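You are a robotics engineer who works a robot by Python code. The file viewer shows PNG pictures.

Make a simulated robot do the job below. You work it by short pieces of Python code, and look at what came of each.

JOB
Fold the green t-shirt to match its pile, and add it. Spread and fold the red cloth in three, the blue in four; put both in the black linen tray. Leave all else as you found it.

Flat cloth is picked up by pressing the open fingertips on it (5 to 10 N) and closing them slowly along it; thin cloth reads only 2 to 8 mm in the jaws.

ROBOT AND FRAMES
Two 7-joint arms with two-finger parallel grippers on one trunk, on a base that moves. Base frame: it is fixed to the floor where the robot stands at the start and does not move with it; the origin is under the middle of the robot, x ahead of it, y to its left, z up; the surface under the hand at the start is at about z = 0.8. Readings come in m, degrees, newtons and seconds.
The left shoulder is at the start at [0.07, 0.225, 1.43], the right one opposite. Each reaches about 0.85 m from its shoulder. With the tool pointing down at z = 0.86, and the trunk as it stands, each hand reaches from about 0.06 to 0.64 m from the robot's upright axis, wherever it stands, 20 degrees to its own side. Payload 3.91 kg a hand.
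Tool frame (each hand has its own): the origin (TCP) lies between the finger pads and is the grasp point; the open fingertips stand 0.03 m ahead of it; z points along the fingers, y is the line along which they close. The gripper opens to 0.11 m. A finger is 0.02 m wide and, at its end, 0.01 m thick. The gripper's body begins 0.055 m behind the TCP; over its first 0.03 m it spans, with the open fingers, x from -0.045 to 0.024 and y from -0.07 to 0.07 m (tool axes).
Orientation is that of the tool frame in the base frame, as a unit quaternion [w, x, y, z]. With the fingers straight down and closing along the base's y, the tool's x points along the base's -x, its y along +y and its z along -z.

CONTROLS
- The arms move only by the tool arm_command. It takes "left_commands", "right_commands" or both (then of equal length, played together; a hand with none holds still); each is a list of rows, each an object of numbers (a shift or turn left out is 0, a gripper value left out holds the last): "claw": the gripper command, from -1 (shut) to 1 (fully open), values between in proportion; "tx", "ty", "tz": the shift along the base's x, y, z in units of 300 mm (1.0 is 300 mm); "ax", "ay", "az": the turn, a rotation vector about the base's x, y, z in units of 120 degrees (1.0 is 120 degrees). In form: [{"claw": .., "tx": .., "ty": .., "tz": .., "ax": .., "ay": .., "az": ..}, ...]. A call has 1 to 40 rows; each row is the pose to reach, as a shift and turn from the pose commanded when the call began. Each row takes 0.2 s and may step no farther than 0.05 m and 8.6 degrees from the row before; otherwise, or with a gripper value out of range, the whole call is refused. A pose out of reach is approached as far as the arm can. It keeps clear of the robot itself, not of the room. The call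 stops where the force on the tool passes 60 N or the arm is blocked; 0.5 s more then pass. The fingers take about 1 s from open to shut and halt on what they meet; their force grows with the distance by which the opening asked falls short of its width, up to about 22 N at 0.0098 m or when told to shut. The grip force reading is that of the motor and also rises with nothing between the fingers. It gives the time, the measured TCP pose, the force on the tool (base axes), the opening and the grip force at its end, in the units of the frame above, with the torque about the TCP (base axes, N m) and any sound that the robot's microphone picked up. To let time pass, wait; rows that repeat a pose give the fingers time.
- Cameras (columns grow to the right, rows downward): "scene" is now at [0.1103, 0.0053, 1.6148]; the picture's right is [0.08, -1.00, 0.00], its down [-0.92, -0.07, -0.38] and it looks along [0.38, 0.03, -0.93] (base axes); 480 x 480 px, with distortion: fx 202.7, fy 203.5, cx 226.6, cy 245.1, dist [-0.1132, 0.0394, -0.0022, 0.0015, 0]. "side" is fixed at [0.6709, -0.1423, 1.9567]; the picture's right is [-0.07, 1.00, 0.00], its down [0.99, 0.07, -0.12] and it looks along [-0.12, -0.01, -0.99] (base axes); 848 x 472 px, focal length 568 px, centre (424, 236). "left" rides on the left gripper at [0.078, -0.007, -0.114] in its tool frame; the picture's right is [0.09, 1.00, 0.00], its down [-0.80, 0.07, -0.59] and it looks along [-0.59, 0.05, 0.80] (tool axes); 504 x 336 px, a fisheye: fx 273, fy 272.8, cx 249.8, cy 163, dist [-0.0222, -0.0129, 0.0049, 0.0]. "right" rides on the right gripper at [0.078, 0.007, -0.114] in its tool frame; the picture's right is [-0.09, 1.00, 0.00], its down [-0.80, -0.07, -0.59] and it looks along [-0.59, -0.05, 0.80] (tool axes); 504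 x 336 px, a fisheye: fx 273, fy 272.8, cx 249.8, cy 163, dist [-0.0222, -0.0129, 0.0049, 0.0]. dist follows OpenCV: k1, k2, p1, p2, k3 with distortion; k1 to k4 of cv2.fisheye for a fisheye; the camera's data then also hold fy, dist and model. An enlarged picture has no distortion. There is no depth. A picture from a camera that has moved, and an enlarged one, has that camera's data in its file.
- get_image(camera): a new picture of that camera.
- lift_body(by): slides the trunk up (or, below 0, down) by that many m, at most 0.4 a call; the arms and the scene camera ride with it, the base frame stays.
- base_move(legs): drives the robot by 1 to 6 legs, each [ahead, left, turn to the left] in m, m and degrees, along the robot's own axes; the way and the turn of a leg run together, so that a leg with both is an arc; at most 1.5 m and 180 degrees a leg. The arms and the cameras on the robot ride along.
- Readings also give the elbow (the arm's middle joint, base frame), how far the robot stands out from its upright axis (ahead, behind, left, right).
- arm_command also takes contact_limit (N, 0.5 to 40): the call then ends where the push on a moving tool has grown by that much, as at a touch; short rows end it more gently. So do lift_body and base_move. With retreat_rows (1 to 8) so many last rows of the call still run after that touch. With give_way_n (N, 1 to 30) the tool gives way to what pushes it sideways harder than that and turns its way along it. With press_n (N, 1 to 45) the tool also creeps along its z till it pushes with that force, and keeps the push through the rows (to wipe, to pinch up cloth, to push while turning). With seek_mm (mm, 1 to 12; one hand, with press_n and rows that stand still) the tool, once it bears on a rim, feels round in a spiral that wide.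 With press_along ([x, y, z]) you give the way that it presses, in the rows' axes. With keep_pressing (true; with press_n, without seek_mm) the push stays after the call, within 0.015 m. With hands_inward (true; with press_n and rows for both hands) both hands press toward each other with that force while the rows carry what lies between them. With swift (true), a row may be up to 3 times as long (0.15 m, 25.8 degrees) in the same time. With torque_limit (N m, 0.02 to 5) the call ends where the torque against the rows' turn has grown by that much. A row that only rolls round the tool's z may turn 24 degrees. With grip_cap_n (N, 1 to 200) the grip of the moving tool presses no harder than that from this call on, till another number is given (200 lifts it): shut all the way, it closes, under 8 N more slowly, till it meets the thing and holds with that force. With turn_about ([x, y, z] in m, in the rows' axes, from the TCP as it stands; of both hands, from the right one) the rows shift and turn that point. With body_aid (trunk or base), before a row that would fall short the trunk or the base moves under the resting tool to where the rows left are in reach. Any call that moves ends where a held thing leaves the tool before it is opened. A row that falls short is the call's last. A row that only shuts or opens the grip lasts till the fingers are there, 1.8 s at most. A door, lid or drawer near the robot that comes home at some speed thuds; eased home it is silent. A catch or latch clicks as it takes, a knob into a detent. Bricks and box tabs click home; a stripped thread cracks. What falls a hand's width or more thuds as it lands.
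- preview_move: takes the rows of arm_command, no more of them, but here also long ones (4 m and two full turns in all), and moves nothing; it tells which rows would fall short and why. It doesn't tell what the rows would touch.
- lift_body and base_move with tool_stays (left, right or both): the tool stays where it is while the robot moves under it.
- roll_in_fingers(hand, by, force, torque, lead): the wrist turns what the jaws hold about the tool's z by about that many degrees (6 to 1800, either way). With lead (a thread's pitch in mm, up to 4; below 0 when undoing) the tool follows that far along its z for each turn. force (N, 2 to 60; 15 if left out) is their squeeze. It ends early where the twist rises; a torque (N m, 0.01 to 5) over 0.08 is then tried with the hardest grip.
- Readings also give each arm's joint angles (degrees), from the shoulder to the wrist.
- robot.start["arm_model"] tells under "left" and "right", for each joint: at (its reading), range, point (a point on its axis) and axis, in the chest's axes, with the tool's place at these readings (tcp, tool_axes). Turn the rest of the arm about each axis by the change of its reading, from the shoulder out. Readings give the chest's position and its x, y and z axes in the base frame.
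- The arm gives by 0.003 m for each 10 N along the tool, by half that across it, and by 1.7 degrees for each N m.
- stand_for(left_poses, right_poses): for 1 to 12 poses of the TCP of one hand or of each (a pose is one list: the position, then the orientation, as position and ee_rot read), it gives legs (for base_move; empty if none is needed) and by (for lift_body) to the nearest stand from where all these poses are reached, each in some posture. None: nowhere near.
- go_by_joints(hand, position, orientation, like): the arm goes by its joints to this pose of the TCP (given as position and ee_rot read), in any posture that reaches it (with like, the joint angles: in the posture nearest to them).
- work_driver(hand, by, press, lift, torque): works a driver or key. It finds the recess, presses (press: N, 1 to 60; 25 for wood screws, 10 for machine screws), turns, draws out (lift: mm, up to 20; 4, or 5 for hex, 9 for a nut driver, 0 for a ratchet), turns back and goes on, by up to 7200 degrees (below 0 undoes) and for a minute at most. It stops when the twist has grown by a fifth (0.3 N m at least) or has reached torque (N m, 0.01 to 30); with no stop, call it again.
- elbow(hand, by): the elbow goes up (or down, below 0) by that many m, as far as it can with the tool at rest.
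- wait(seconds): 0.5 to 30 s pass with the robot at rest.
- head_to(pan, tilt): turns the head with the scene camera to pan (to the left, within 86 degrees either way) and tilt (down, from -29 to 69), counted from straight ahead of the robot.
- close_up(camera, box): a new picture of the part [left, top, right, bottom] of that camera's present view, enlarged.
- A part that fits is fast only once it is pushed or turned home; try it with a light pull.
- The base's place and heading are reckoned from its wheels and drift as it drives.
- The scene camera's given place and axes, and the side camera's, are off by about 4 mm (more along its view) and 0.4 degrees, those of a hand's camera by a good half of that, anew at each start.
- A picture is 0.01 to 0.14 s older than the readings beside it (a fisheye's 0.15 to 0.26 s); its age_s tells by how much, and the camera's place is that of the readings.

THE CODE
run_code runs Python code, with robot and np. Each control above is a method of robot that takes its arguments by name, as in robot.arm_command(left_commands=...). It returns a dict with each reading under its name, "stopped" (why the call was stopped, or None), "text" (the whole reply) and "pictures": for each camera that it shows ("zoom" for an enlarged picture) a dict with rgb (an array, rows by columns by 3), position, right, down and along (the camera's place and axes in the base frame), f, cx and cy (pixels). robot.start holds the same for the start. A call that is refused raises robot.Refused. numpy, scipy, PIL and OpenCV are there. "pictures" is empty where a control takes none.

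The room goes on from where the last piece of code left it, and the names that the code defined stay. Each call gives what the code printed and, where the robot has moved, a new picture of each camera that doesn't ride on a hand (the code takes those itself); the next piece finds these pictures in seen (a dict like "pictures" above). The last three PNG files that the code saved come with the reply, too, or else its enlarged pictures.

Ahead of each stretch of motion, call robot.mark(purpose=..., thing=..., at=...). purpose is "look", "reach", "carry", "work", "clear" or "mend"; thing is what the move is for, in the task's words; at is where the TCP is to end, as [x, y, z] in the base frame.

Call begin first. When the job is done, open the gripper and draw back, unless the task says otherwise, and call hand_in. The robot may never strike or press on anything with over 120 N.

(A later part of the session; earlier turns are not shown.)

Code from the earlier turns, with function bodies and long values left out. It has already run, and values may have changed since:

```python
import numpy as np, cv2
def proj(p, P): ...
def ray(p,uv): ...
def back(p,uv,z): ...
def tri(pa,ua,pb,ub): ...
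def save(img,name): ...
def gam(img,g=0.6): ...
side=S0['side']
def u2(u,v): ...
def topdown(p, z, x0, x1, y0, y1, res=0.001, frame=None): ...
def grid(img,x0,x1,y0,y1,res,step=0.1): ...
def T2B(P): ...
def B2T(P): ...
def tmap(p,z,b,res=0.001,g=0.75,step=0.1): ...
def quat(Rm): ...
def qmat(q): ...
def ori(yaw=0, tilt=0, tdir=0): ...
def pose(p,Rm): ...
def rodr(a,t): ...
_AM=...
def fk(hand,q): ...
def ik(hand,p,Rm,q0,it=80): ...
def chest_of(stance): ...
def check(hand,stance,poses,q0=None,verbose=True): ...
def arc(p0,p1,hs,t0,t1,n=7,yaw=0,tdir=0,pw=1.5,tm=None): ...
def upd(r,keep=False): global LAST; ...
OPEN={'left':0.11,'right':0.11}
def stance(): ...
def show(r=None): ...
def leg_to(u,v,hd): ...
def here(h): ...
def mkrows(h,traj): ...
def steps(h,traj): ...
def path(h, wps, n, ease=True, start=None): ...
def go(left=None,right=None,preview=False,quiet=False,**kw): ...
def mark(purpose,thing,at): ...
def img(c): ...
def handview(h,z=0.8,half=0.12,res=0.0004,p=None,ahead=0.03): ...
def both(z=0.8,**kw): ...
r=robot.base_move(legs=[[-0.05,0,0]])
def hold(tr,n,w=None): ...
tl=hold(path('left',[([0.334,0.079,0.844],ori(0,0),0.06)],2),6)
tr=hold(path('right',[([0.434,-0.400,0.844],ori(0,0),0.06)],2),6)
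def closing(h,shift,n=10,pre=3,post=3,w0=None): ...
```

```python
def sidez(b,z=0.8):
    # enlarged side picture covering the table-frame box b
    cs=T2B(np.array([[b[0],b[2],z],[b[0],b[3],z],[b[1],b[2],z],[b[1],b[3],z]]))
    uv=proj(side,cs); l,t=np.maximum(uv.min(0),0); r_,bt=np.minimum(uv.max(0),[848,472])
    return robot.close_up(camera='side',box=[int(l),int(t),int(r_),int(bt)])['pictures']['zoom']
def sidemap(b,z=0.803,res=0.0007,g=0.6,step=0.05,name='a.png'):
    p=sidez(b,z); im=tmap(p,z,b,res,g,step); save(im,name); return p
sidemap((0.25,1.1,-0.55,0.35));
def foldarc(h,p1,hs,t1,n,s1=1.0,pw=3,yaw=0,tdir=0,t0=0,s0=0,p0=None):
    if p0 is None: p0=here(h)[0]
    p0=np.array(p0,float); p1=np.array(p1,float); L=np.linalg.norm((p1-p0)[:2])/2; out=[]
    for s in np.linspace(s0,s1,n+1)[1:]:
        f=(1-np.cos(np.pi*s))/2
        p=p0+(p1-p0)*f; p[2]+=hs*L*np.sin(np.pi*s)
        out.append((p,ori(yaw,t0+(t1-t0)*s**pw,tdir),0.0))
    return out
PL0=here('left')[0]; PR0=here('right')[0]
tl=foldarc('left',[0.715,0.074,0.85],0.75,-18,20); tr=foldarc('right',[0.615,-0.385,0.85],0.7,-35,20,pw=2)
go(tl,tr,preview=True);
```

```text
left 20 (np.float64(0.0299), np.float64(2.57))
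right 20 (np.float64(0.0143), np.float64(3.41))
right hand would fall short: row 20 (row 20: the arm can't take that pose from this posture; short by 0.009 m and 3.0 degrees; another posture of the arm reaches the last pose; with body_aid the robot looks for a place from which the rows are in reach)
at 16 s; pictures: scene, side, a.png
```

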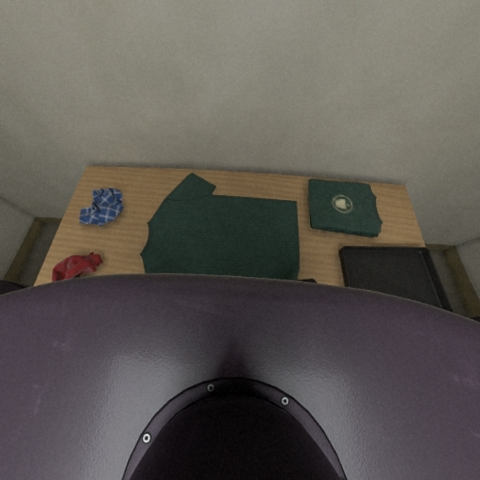

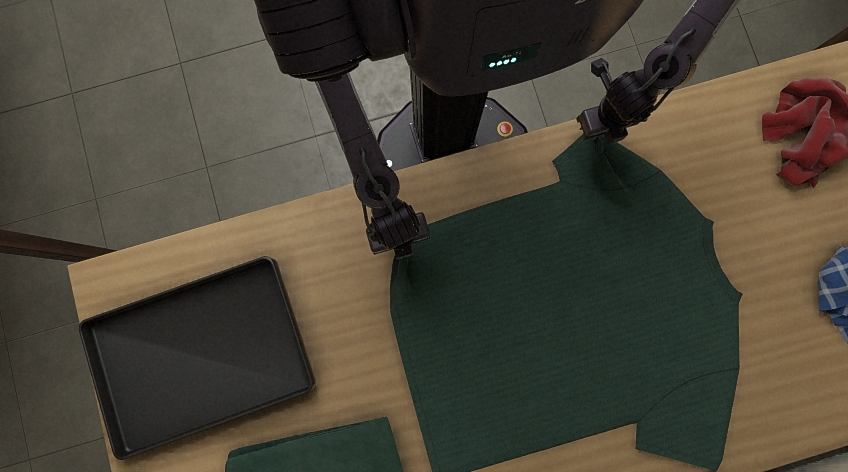

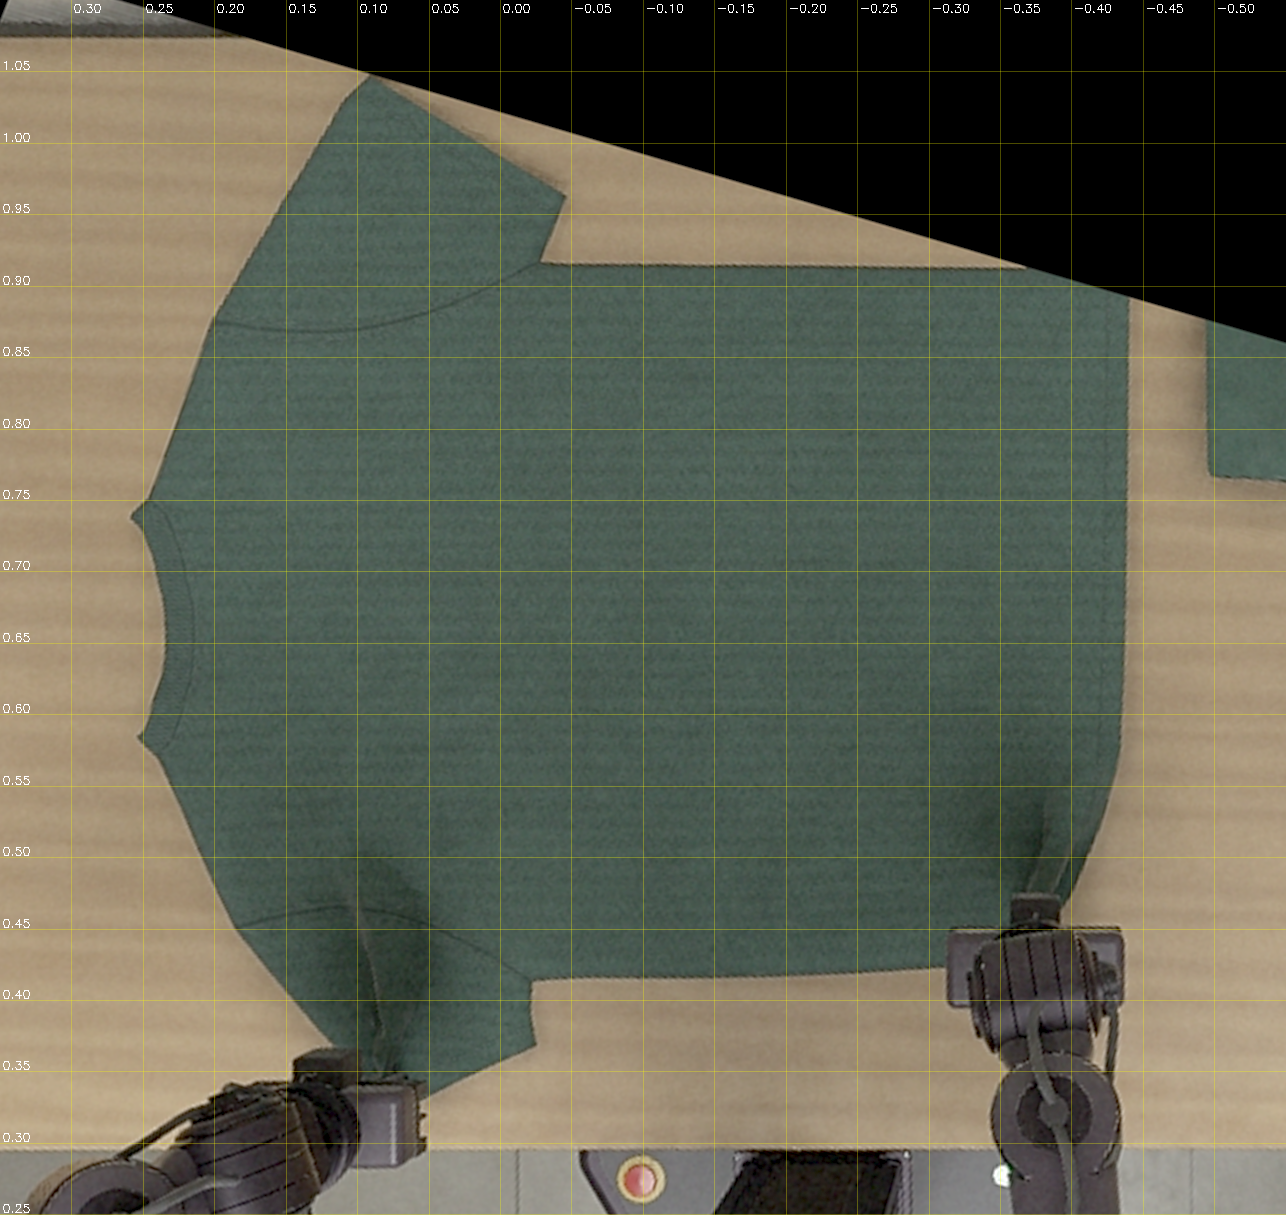

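```python
mark('work','green t-shirt',[0.705,0.074,0.85])
tl=foldarc('left',[0.705,0.074,0.853],0.72,-18,20); tr=foldarc('right',[0.612,-0.385,0.851],0.66,-27,20,pw=2)
go(tl,tr)
sidemap((0.35,1.1,-0.55,0.35),name='c.png'); pl,pr=both()
```

```text
right off the last row by 0.003
t 22.0 stopped: None stance [ 0.206 -0.164  0.469  1.431]
  left [0.7041 0.0756 0.8513] z [-0.31 -0.01 -0.95] y [-0.    1.   -0.01] open 0.0038 gf 17.8 F [3.3 0.2 0. ] q [ 50   8 -27   7 -60 -57  59] el [0.51 0.1  1.25]
  right [ 0.6112 -0.3842  0.8482] z [-0.46  0.   -0.89] y [0. 1. 0.] open 0.0042 gf 21.8 F [1.7 1.7 1.6] q [  14   -1   10   58  -38 -101   30] el [ 0.37 -0.39  1.14]
left joints allow a turn about the tool's z of: [230.0, -110.0]
right joints allow a turn about the tool's z of: [250.0, 0.0]
at 22 s; pictures: scene, side, c.png, a.png, b.png
```

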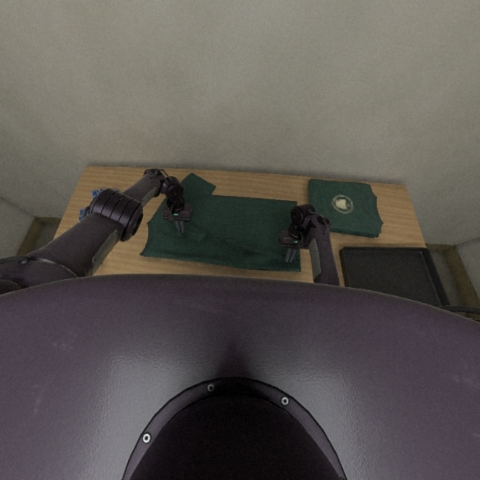

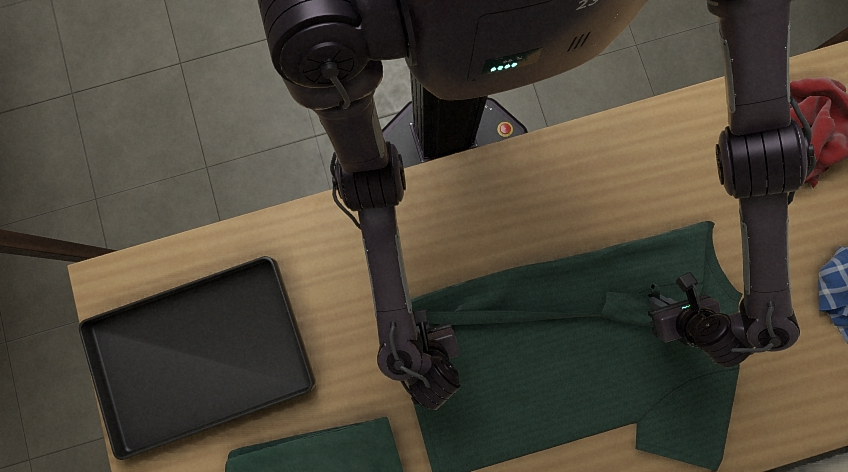

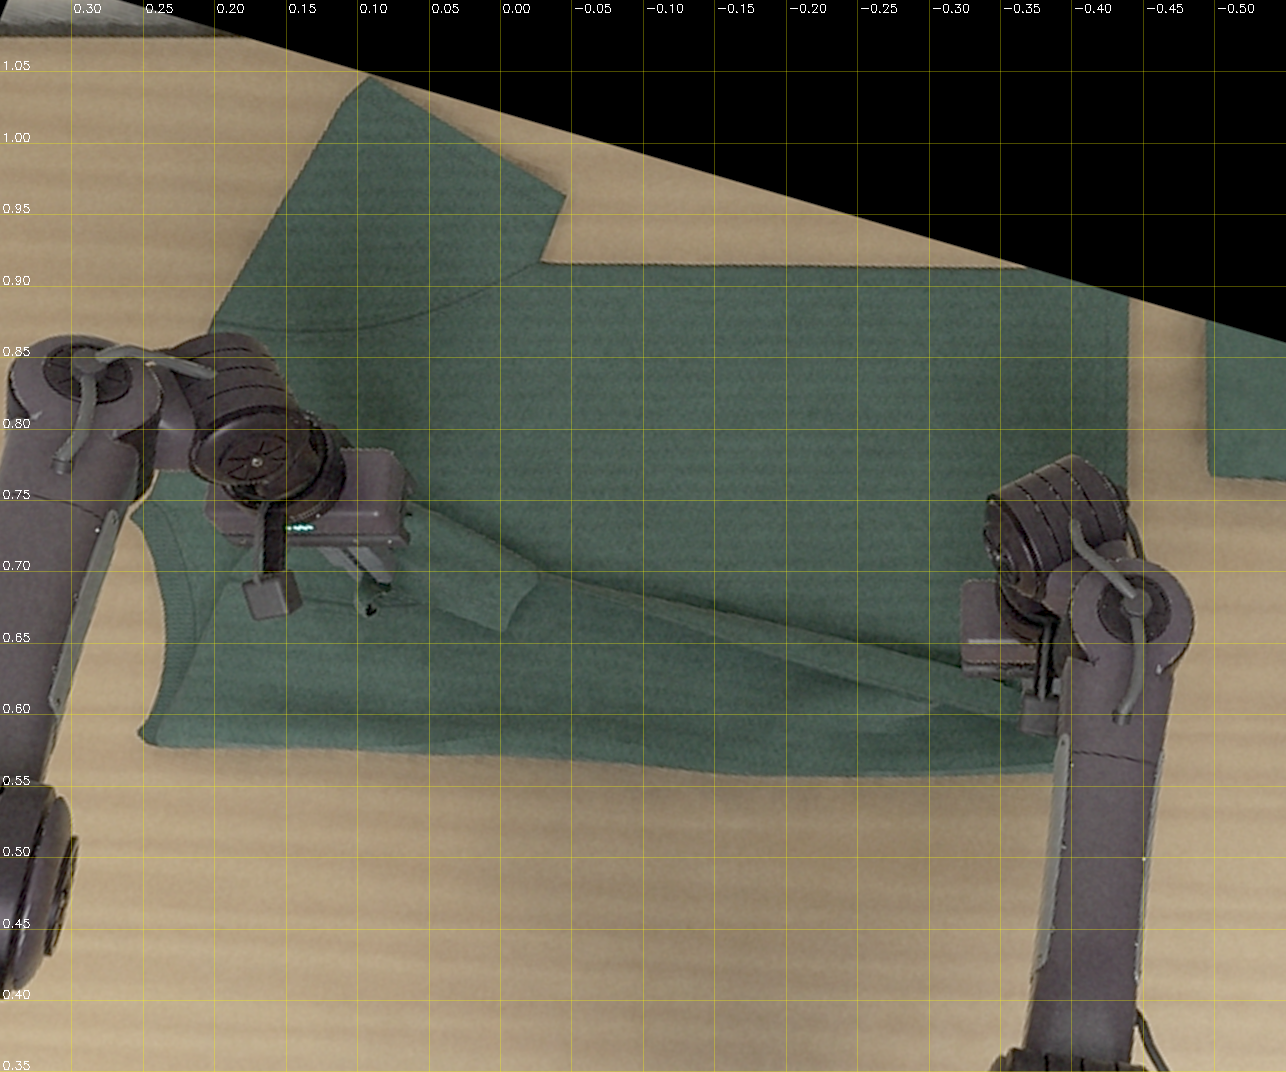

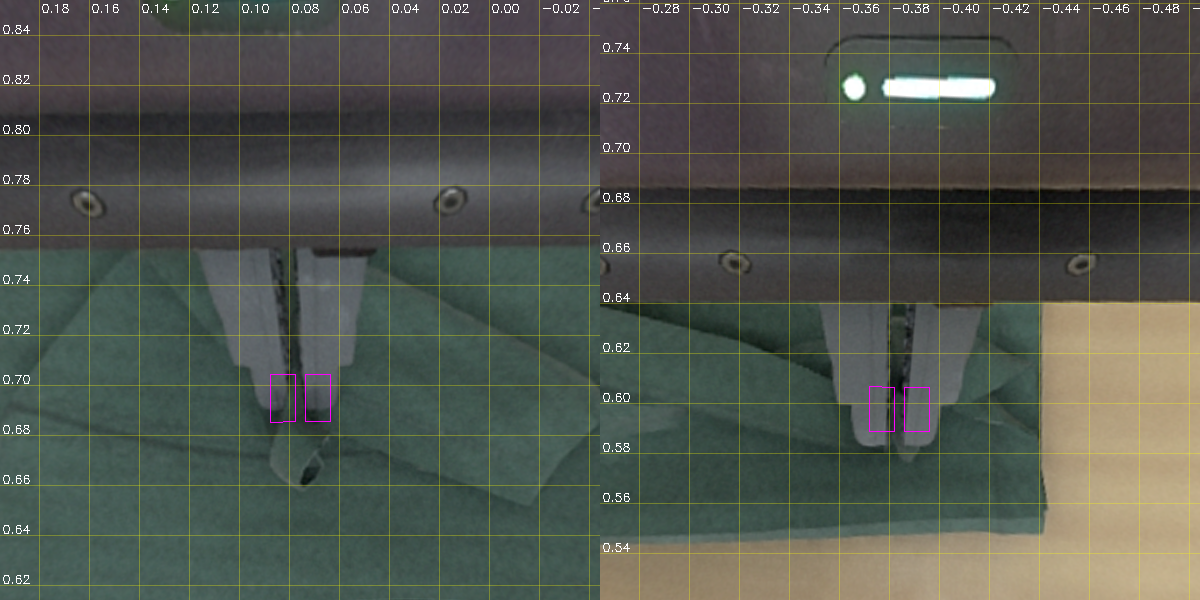

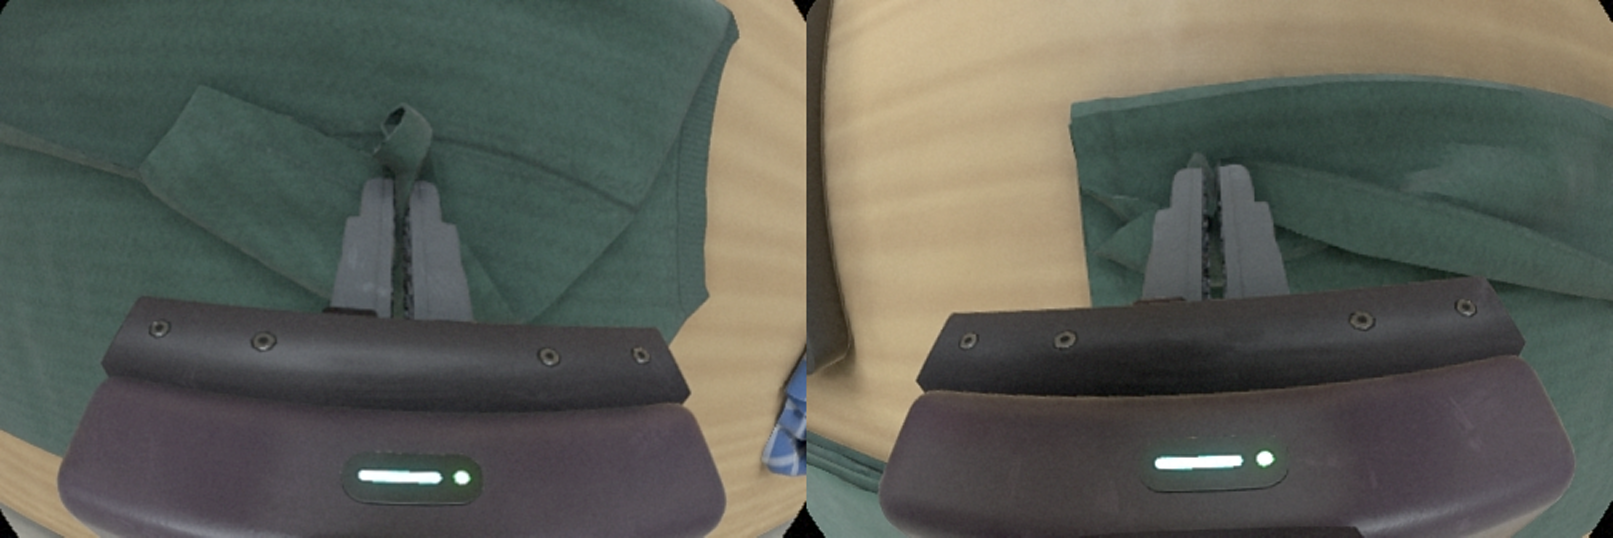

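```python
mark('mend','green t-shirt',[0.515,0.074,0.99])
tl=path('left',[([0.63,0.074,0.94],ori(0,-12),0),([0.515,0.074,0.99],ori(0,-5),0)],10)
tr=path('right',[([0.575,-0.388,0.885],ori(0,-22),0),([0.525,-0.39,0.903],ori(0,-15),0)],10)
go(tl,tr,preview=True)
go(tl,tr)
sidemap((0.35,1.1,-0.55,0.35),name='c.png'); pl,pr=both()
```

```text
left 10 (np.float64(0.0292), np.float64(1.71))
right 10 (np.float64(0.0127), np.float64(1.76))
left hand would fall short: row 4, 5, 6, 7, 8, 9, 10 (row 4: the arm would meet the robot's body; short by 0.008 m and 0.0 degrees; another posture of the arm reaches the last pose; with body_aid the robot looks for a place from which the rows are in reach)
right hand would fall short: row 4, 5, 6, 7, 8, 9, 10 (row 4: the arm would meet the robot's body; short by 0.006 m and 1.0 degrees; another posture of the arm reaches the last pose; with body_aid the robot looks for a place from which the rows are in reach)
   left off the last row by 0.156
   right off the last row by 0.0709
t 25.0 stopped: None stance [ 0.206 -0.164  0.469  1.431]
  left [0.6533 0.0745 0.9177] z [-0.24 -0.   -0.97] y [-0.  1. -0.] open 0.0038 gf 18.4 F [1.  1.6 1.1] q [  22   -6   28   62  -84 -110   63] el [0.4  0.04 1.16]
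  right [ 0.5896 -0.3871  0.874 ] z [-0.4   0.01 -0.91] y [0.01 1.   0.01] open 0.0042 gf 22.0 F [1.5 0.6 1. ] q [  11   -6   22   66  -67 -108   51] el [ 0.35 -0.36  1.14]
left hand out of reach, approached as far as the arm can: row 4 (row 4: the arm would meet the robot's body; short by 0.008 m and 0.0 degrees)
right hand out of reach, approached as far as the arm can: row 4 (row 4: the arm would meet the robot's body; short by 0.006 m and 1.0 degrees)
left joints allow a turn about the tool's z of: [0.0, -230.0]
right joints allow a turn about the tool's z of: [230.0, 0.0]
at 25 s; pictures: scene, side, c.png, a.png, b.png
```

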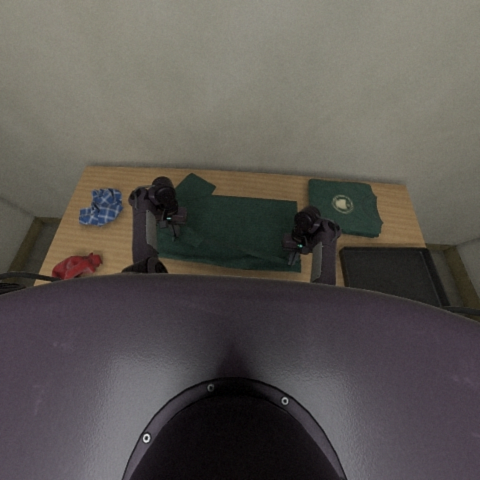

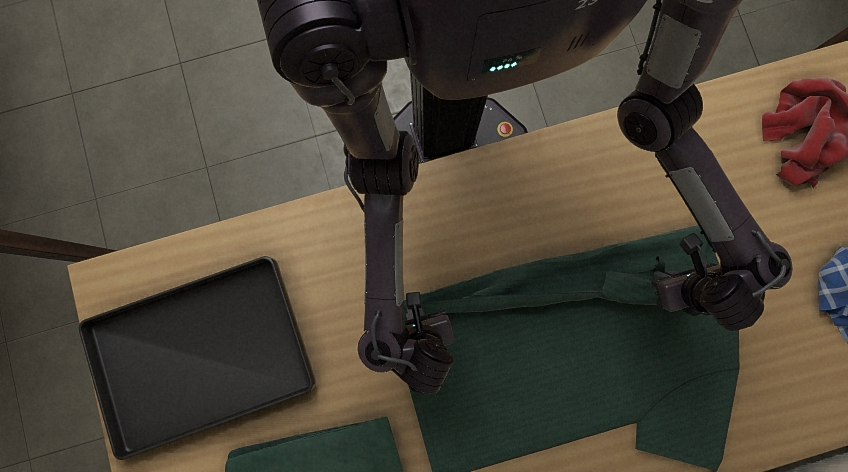

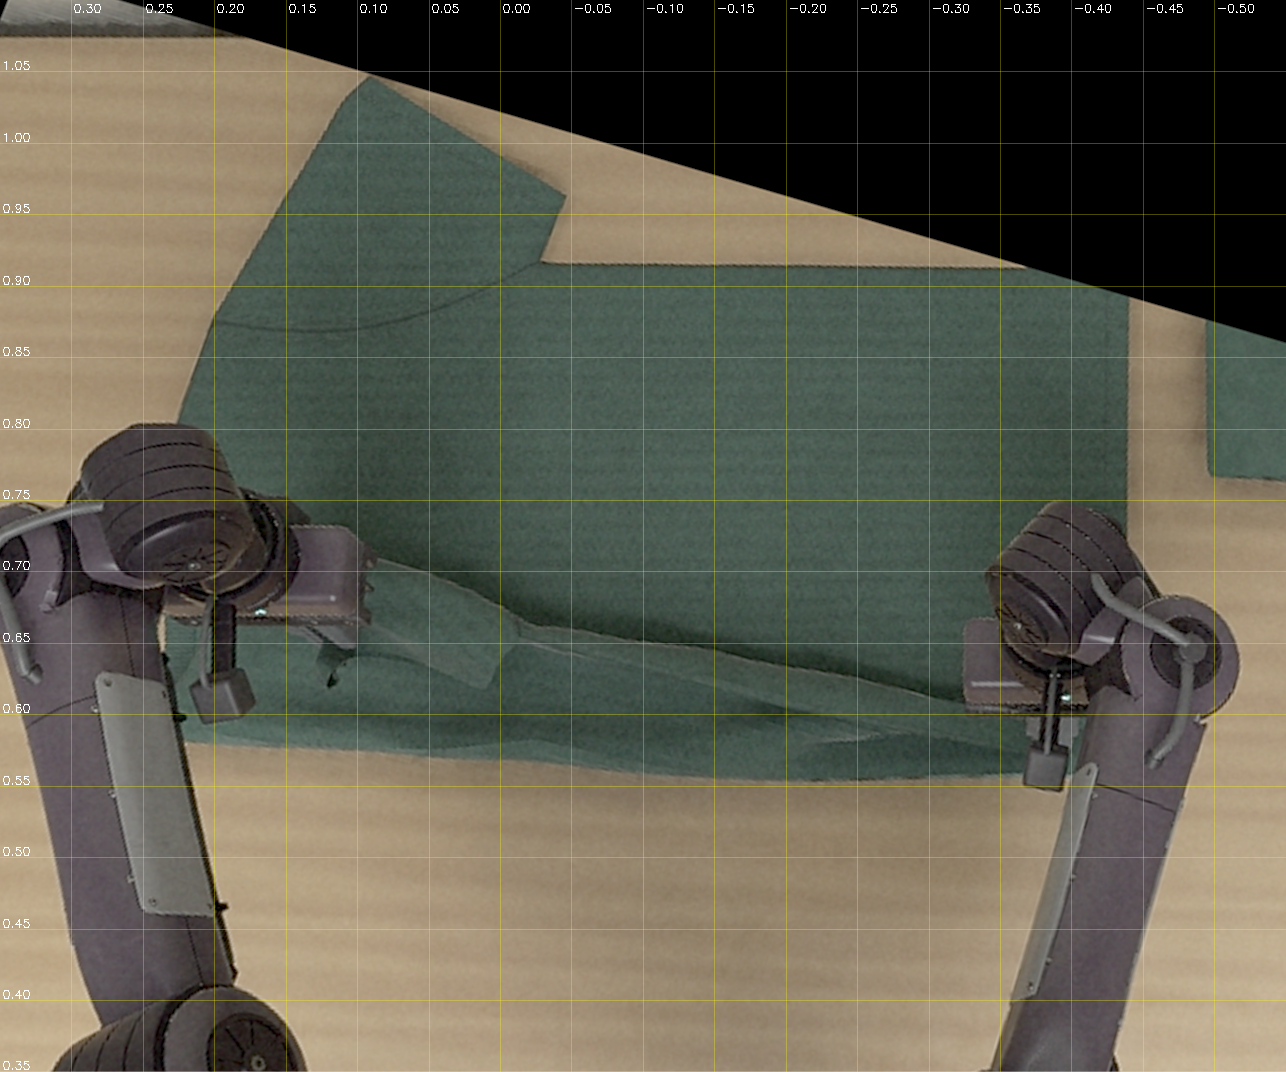

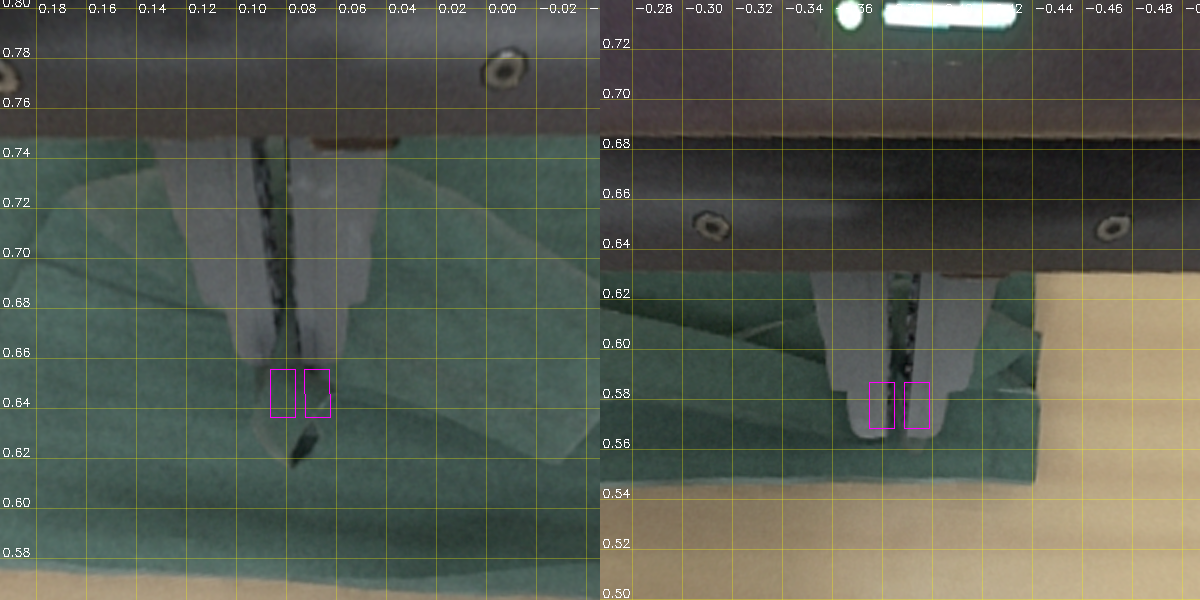

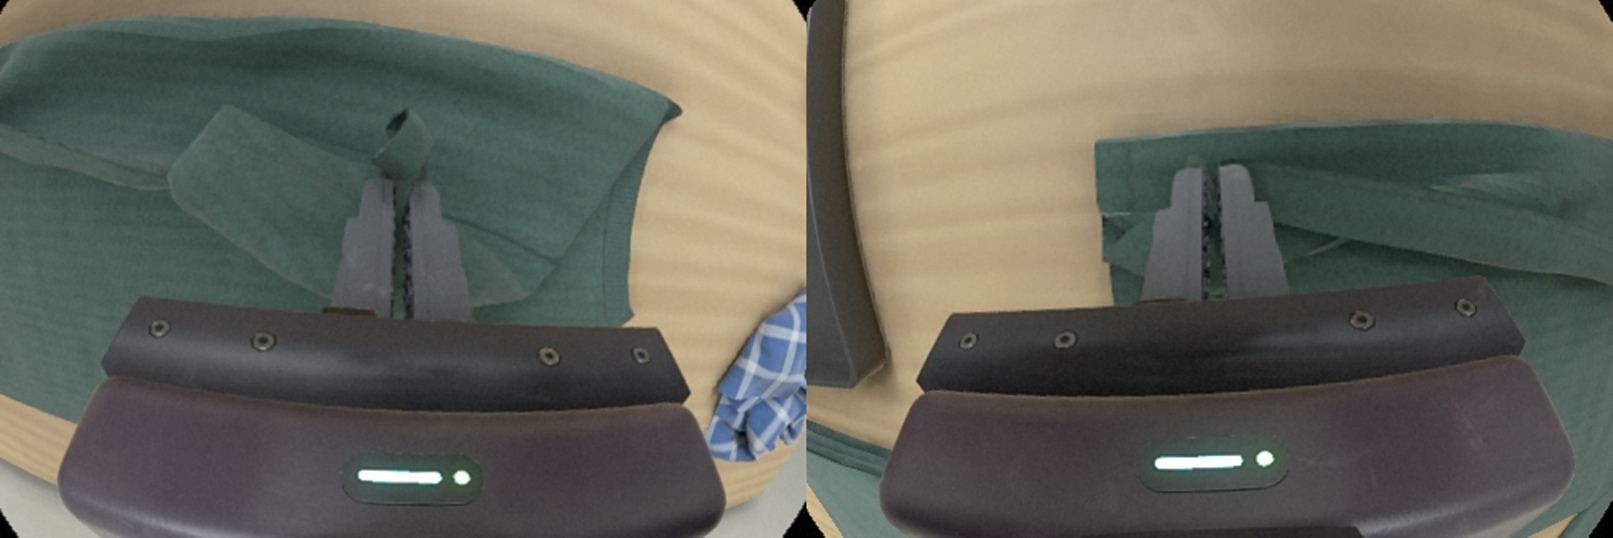

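```python
def ok(left=None,right=None,verbose=True):
    a={}
    if left is not None: a['left_commands']=mkrows('left',left)
    if right is not None: a['right_commands']=mkrows('right',right)
    good=True
    for h,t in (('left',left),('right',right)):
        if t is not None:
            s=steps(h,t)
            if s[0]>0.0495 or s[1]>8.5: good=False; print(h,'steps too big',s)
    t=robot.preview_move(**a)['text']
    if 'every row is in reach' not in t:
        good=False
        if verbose: print(t)
    return good
def sgo(left=None,right=None,**kw):
    if not ok(left,right): raise RuntimeError('preview not clean')
    return go(left,right,**kw)
tl=path('left',[([0.62,0.074,0.945],ori(0,2),0),([0.515,0.074,0.99],ori(0,12),0)],9)
tr=path('right',[([0.565,-0.388,0.888],ori(0,-10),0),([0.52,-0.39,0.903],ori(0,0),0)],9)
sgo(tl,tr)
sidemap((0.35,1.1,-0.55,0.35),name='c.png'); pl,pr=both()
```

```text
t 27.3 stopped: None stance [ 0.206 -0.164  0.469  1.43 ]
  left [0.5146 0.0731 0.991 ] z [ 0.21  0.   -0.98] y [0. 1. 0.] open 0.0038 gf 17.5 F [ 1.8 -2.5 -1. ] q [-28  -5  17 126 -65 -82  48] el [0.15 0.04 1.16]
  right [ 0.5191 -0.39    0.9035] z [ 0.  0. -1.] y [-0.  1.  0.] open 0.0042 gf 22.3 F [ 0.9 -0.   0.1] q [-19   5   9 105 -66 -82  59] el [ 0.2  -0.42  1.14]
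left joints allow a turn about the tool's z of: [240.0, -250.0]
right joints allow a turn about the tool's z of: [240.0, -290.0]
at 28 s; pictures: scene, side, c.png, a.png, b.png
```

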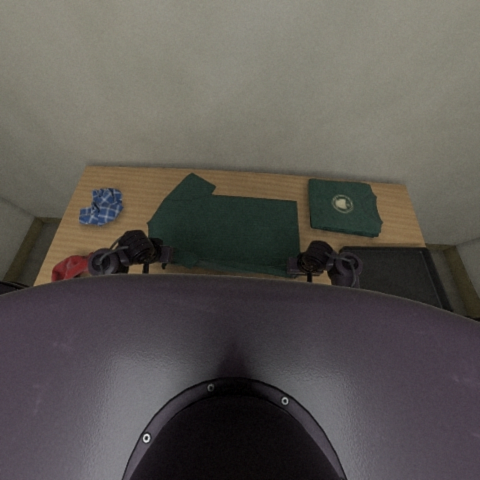

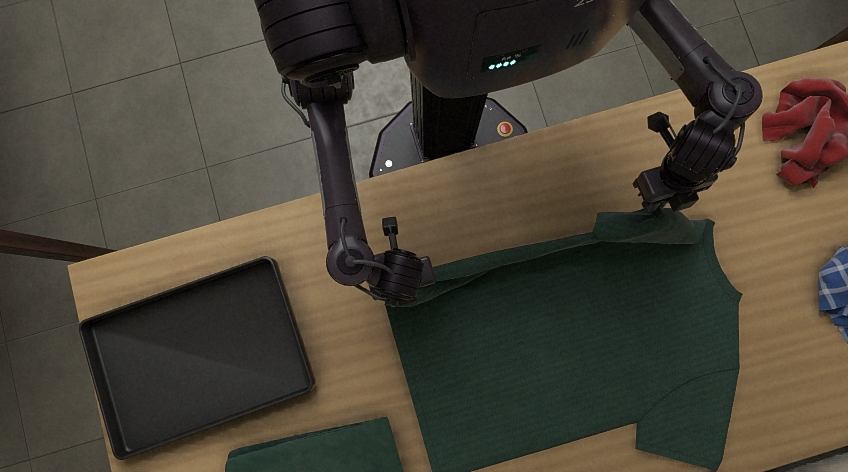

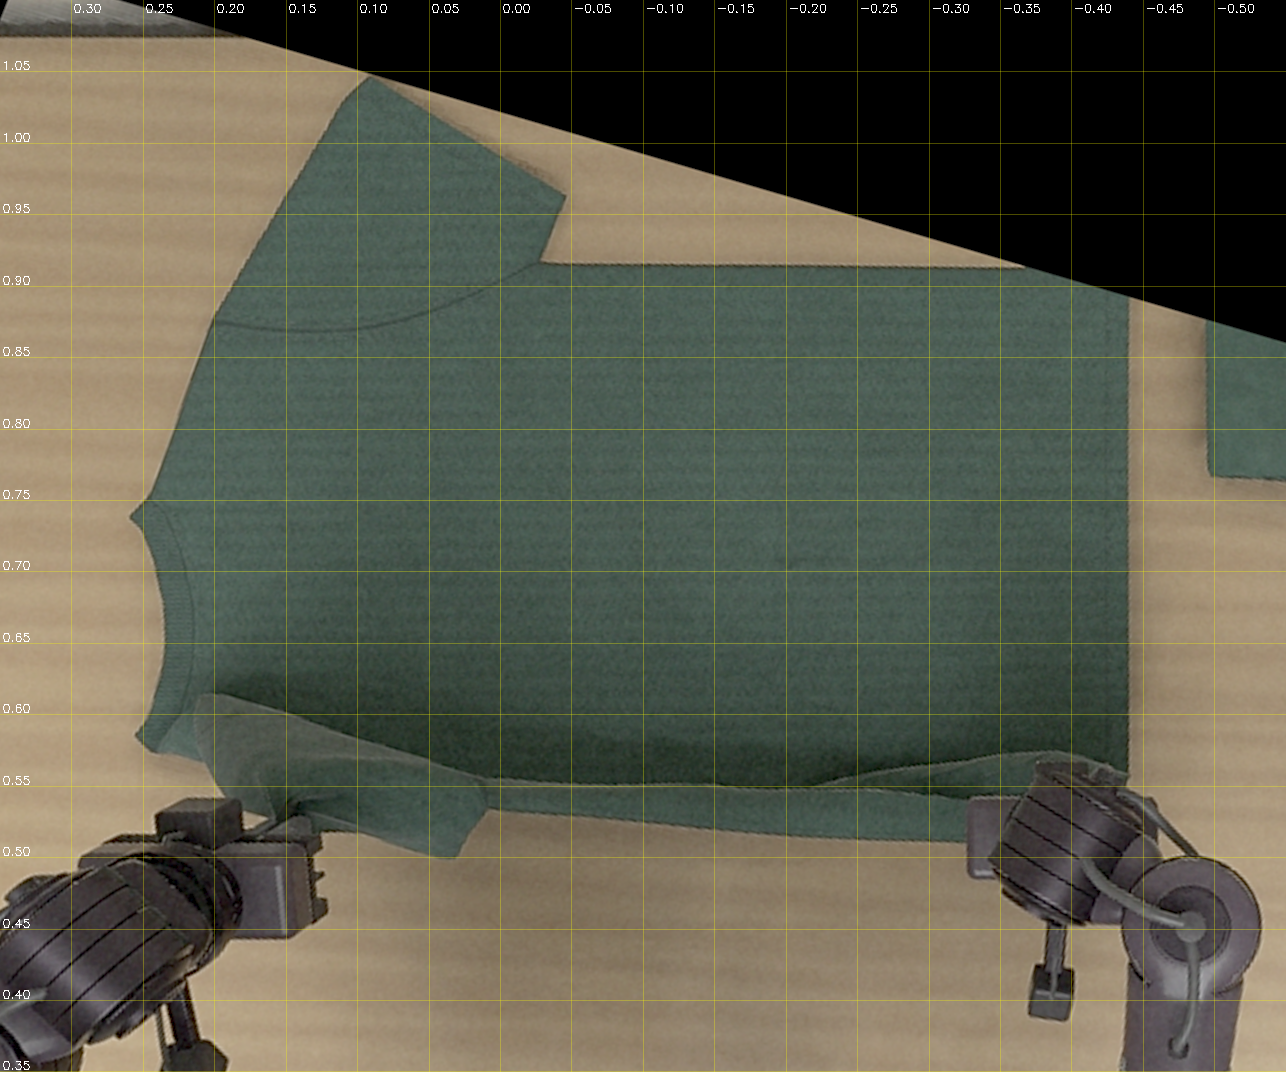

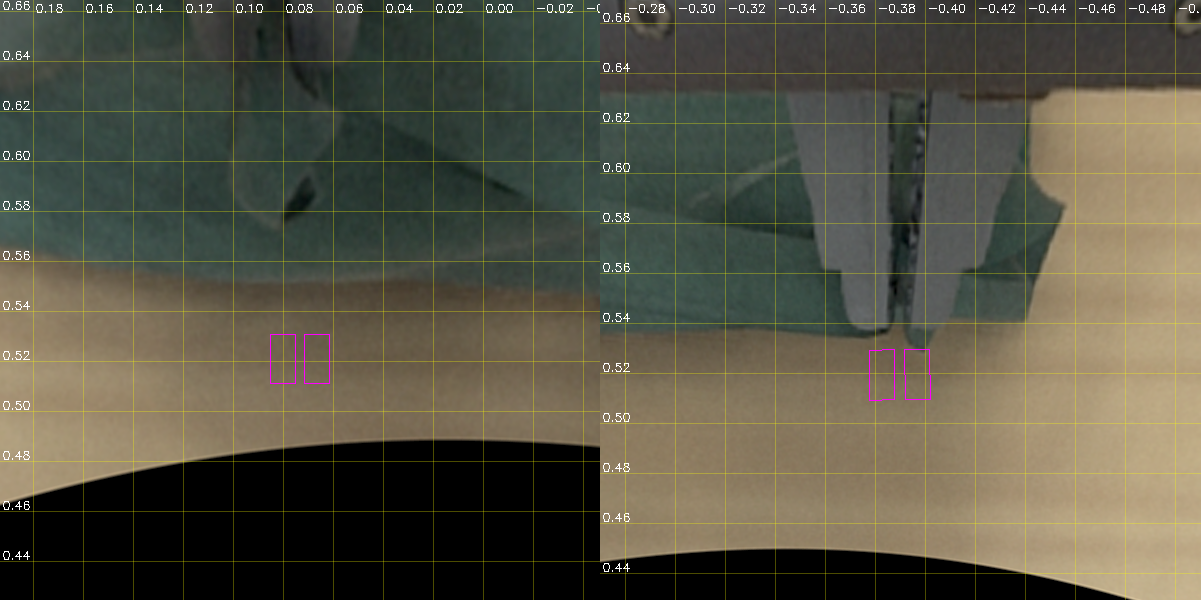

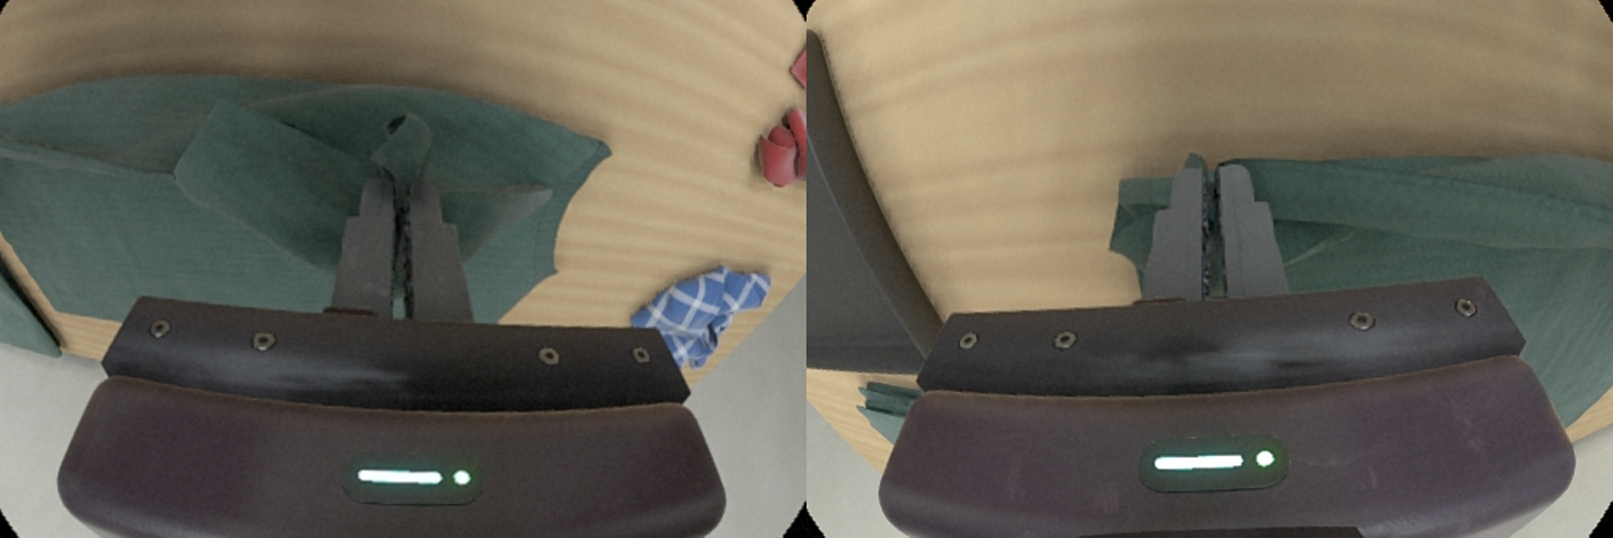

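```python
mark('mend','green t-shirt',[0.334,0.074,0.836])
tl=path('left',[([0.43,0.074,0.96],ori(0,8),0),([0.36,0.074,0.885],ori(0,2),0),([0.336,0.074,0.838],ori(0,0),0)],10)
tr=path('right',[([0.478,-0.385,0.888],ori(0,0),0),([0.447,-0.379,0.86],ori(0,0),0),([0.434,-0.376,0.838],ori(0,0),0)],10)
sgo(tl,tr)
def opening(h,shift,w1,n=6,pre=0,post=0):
    p,Rm=here(h); shift=np.array(shift,float)
    tr=[(p,Rm,0.0)]*pre
    for i in range(1,n+1): tr.append((p+shift*i/n,Rm,0.004+(w1-0.004)*i/n))
    return tr+[tr[-1]]*post
go(opening('left',[0,0.004,0],0.06,pre=2,post=1),opening('right',[0,-0.026,0],0.06,pre=2,post=1),press_n=4)
sidemap((0.25,1.1,-0.55,0.35),name='c.png'); pl,pr=both()
```

```text
t 31.1 stopped: None stance [ 0.206 -0.164  0.469  1.431]
  left [0.3368 0.0738 0.8376] z [ 0.01  0.   -1.  ] y [-0.  1.  0.] open 0.0038 gf 17.6 F [0.9 0.7 0.7] q [-49  32 -14 111 -15 -54  46] el [0.09 0.22 1.25]
  right [ 0.4346 -0.3755  0.8376] z [-0.  0. -1.] y [-0.  1.  0.] open 0.0042 gf 21.9 F [0.9 0.8 1.2] q [-30  28 -15 104 -34 -62  59] el [ 0.16 -0.52  1.19]
left joints allow a turn about the tool's z of: [300.0, -100.0]
right joints allow a turn about the tool's z of: [130.0, -320.0]
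   left off the last row by 0.0037
   right off the last row by 0.0048
t 33.4 stopped: None stance [ 0.206 -0.164  0.469  1.431]
  left [0.3368 0.0784 0.8344] z [ 0. -0. -1.] y [-0.  1. -0.] open 0.0595 gf 0.1 F [1.4 0.  2.2] q [-49  32 -13 110 -16 -53  46] el [0.09 0.21 1.25]
  right [ 0.4342 -0.4015  0.8332] z [-0.   -0.01 -1.  ] y [-0.01  1.   -0.01] open 0.0598 gf 0.2 F [-0.3 -0.3  1.6] q [-31  29 -12 103 -36 -60  59] el [ 0.16 -0.53  1.19]
left joints allow a turn about the tool's z of: [300.0, -100.0]
right joints allow a turn about the tool's z of: [130.0, -290.0]
at 33 s; pictures: scene, side, c.png, a.png, b.png
```

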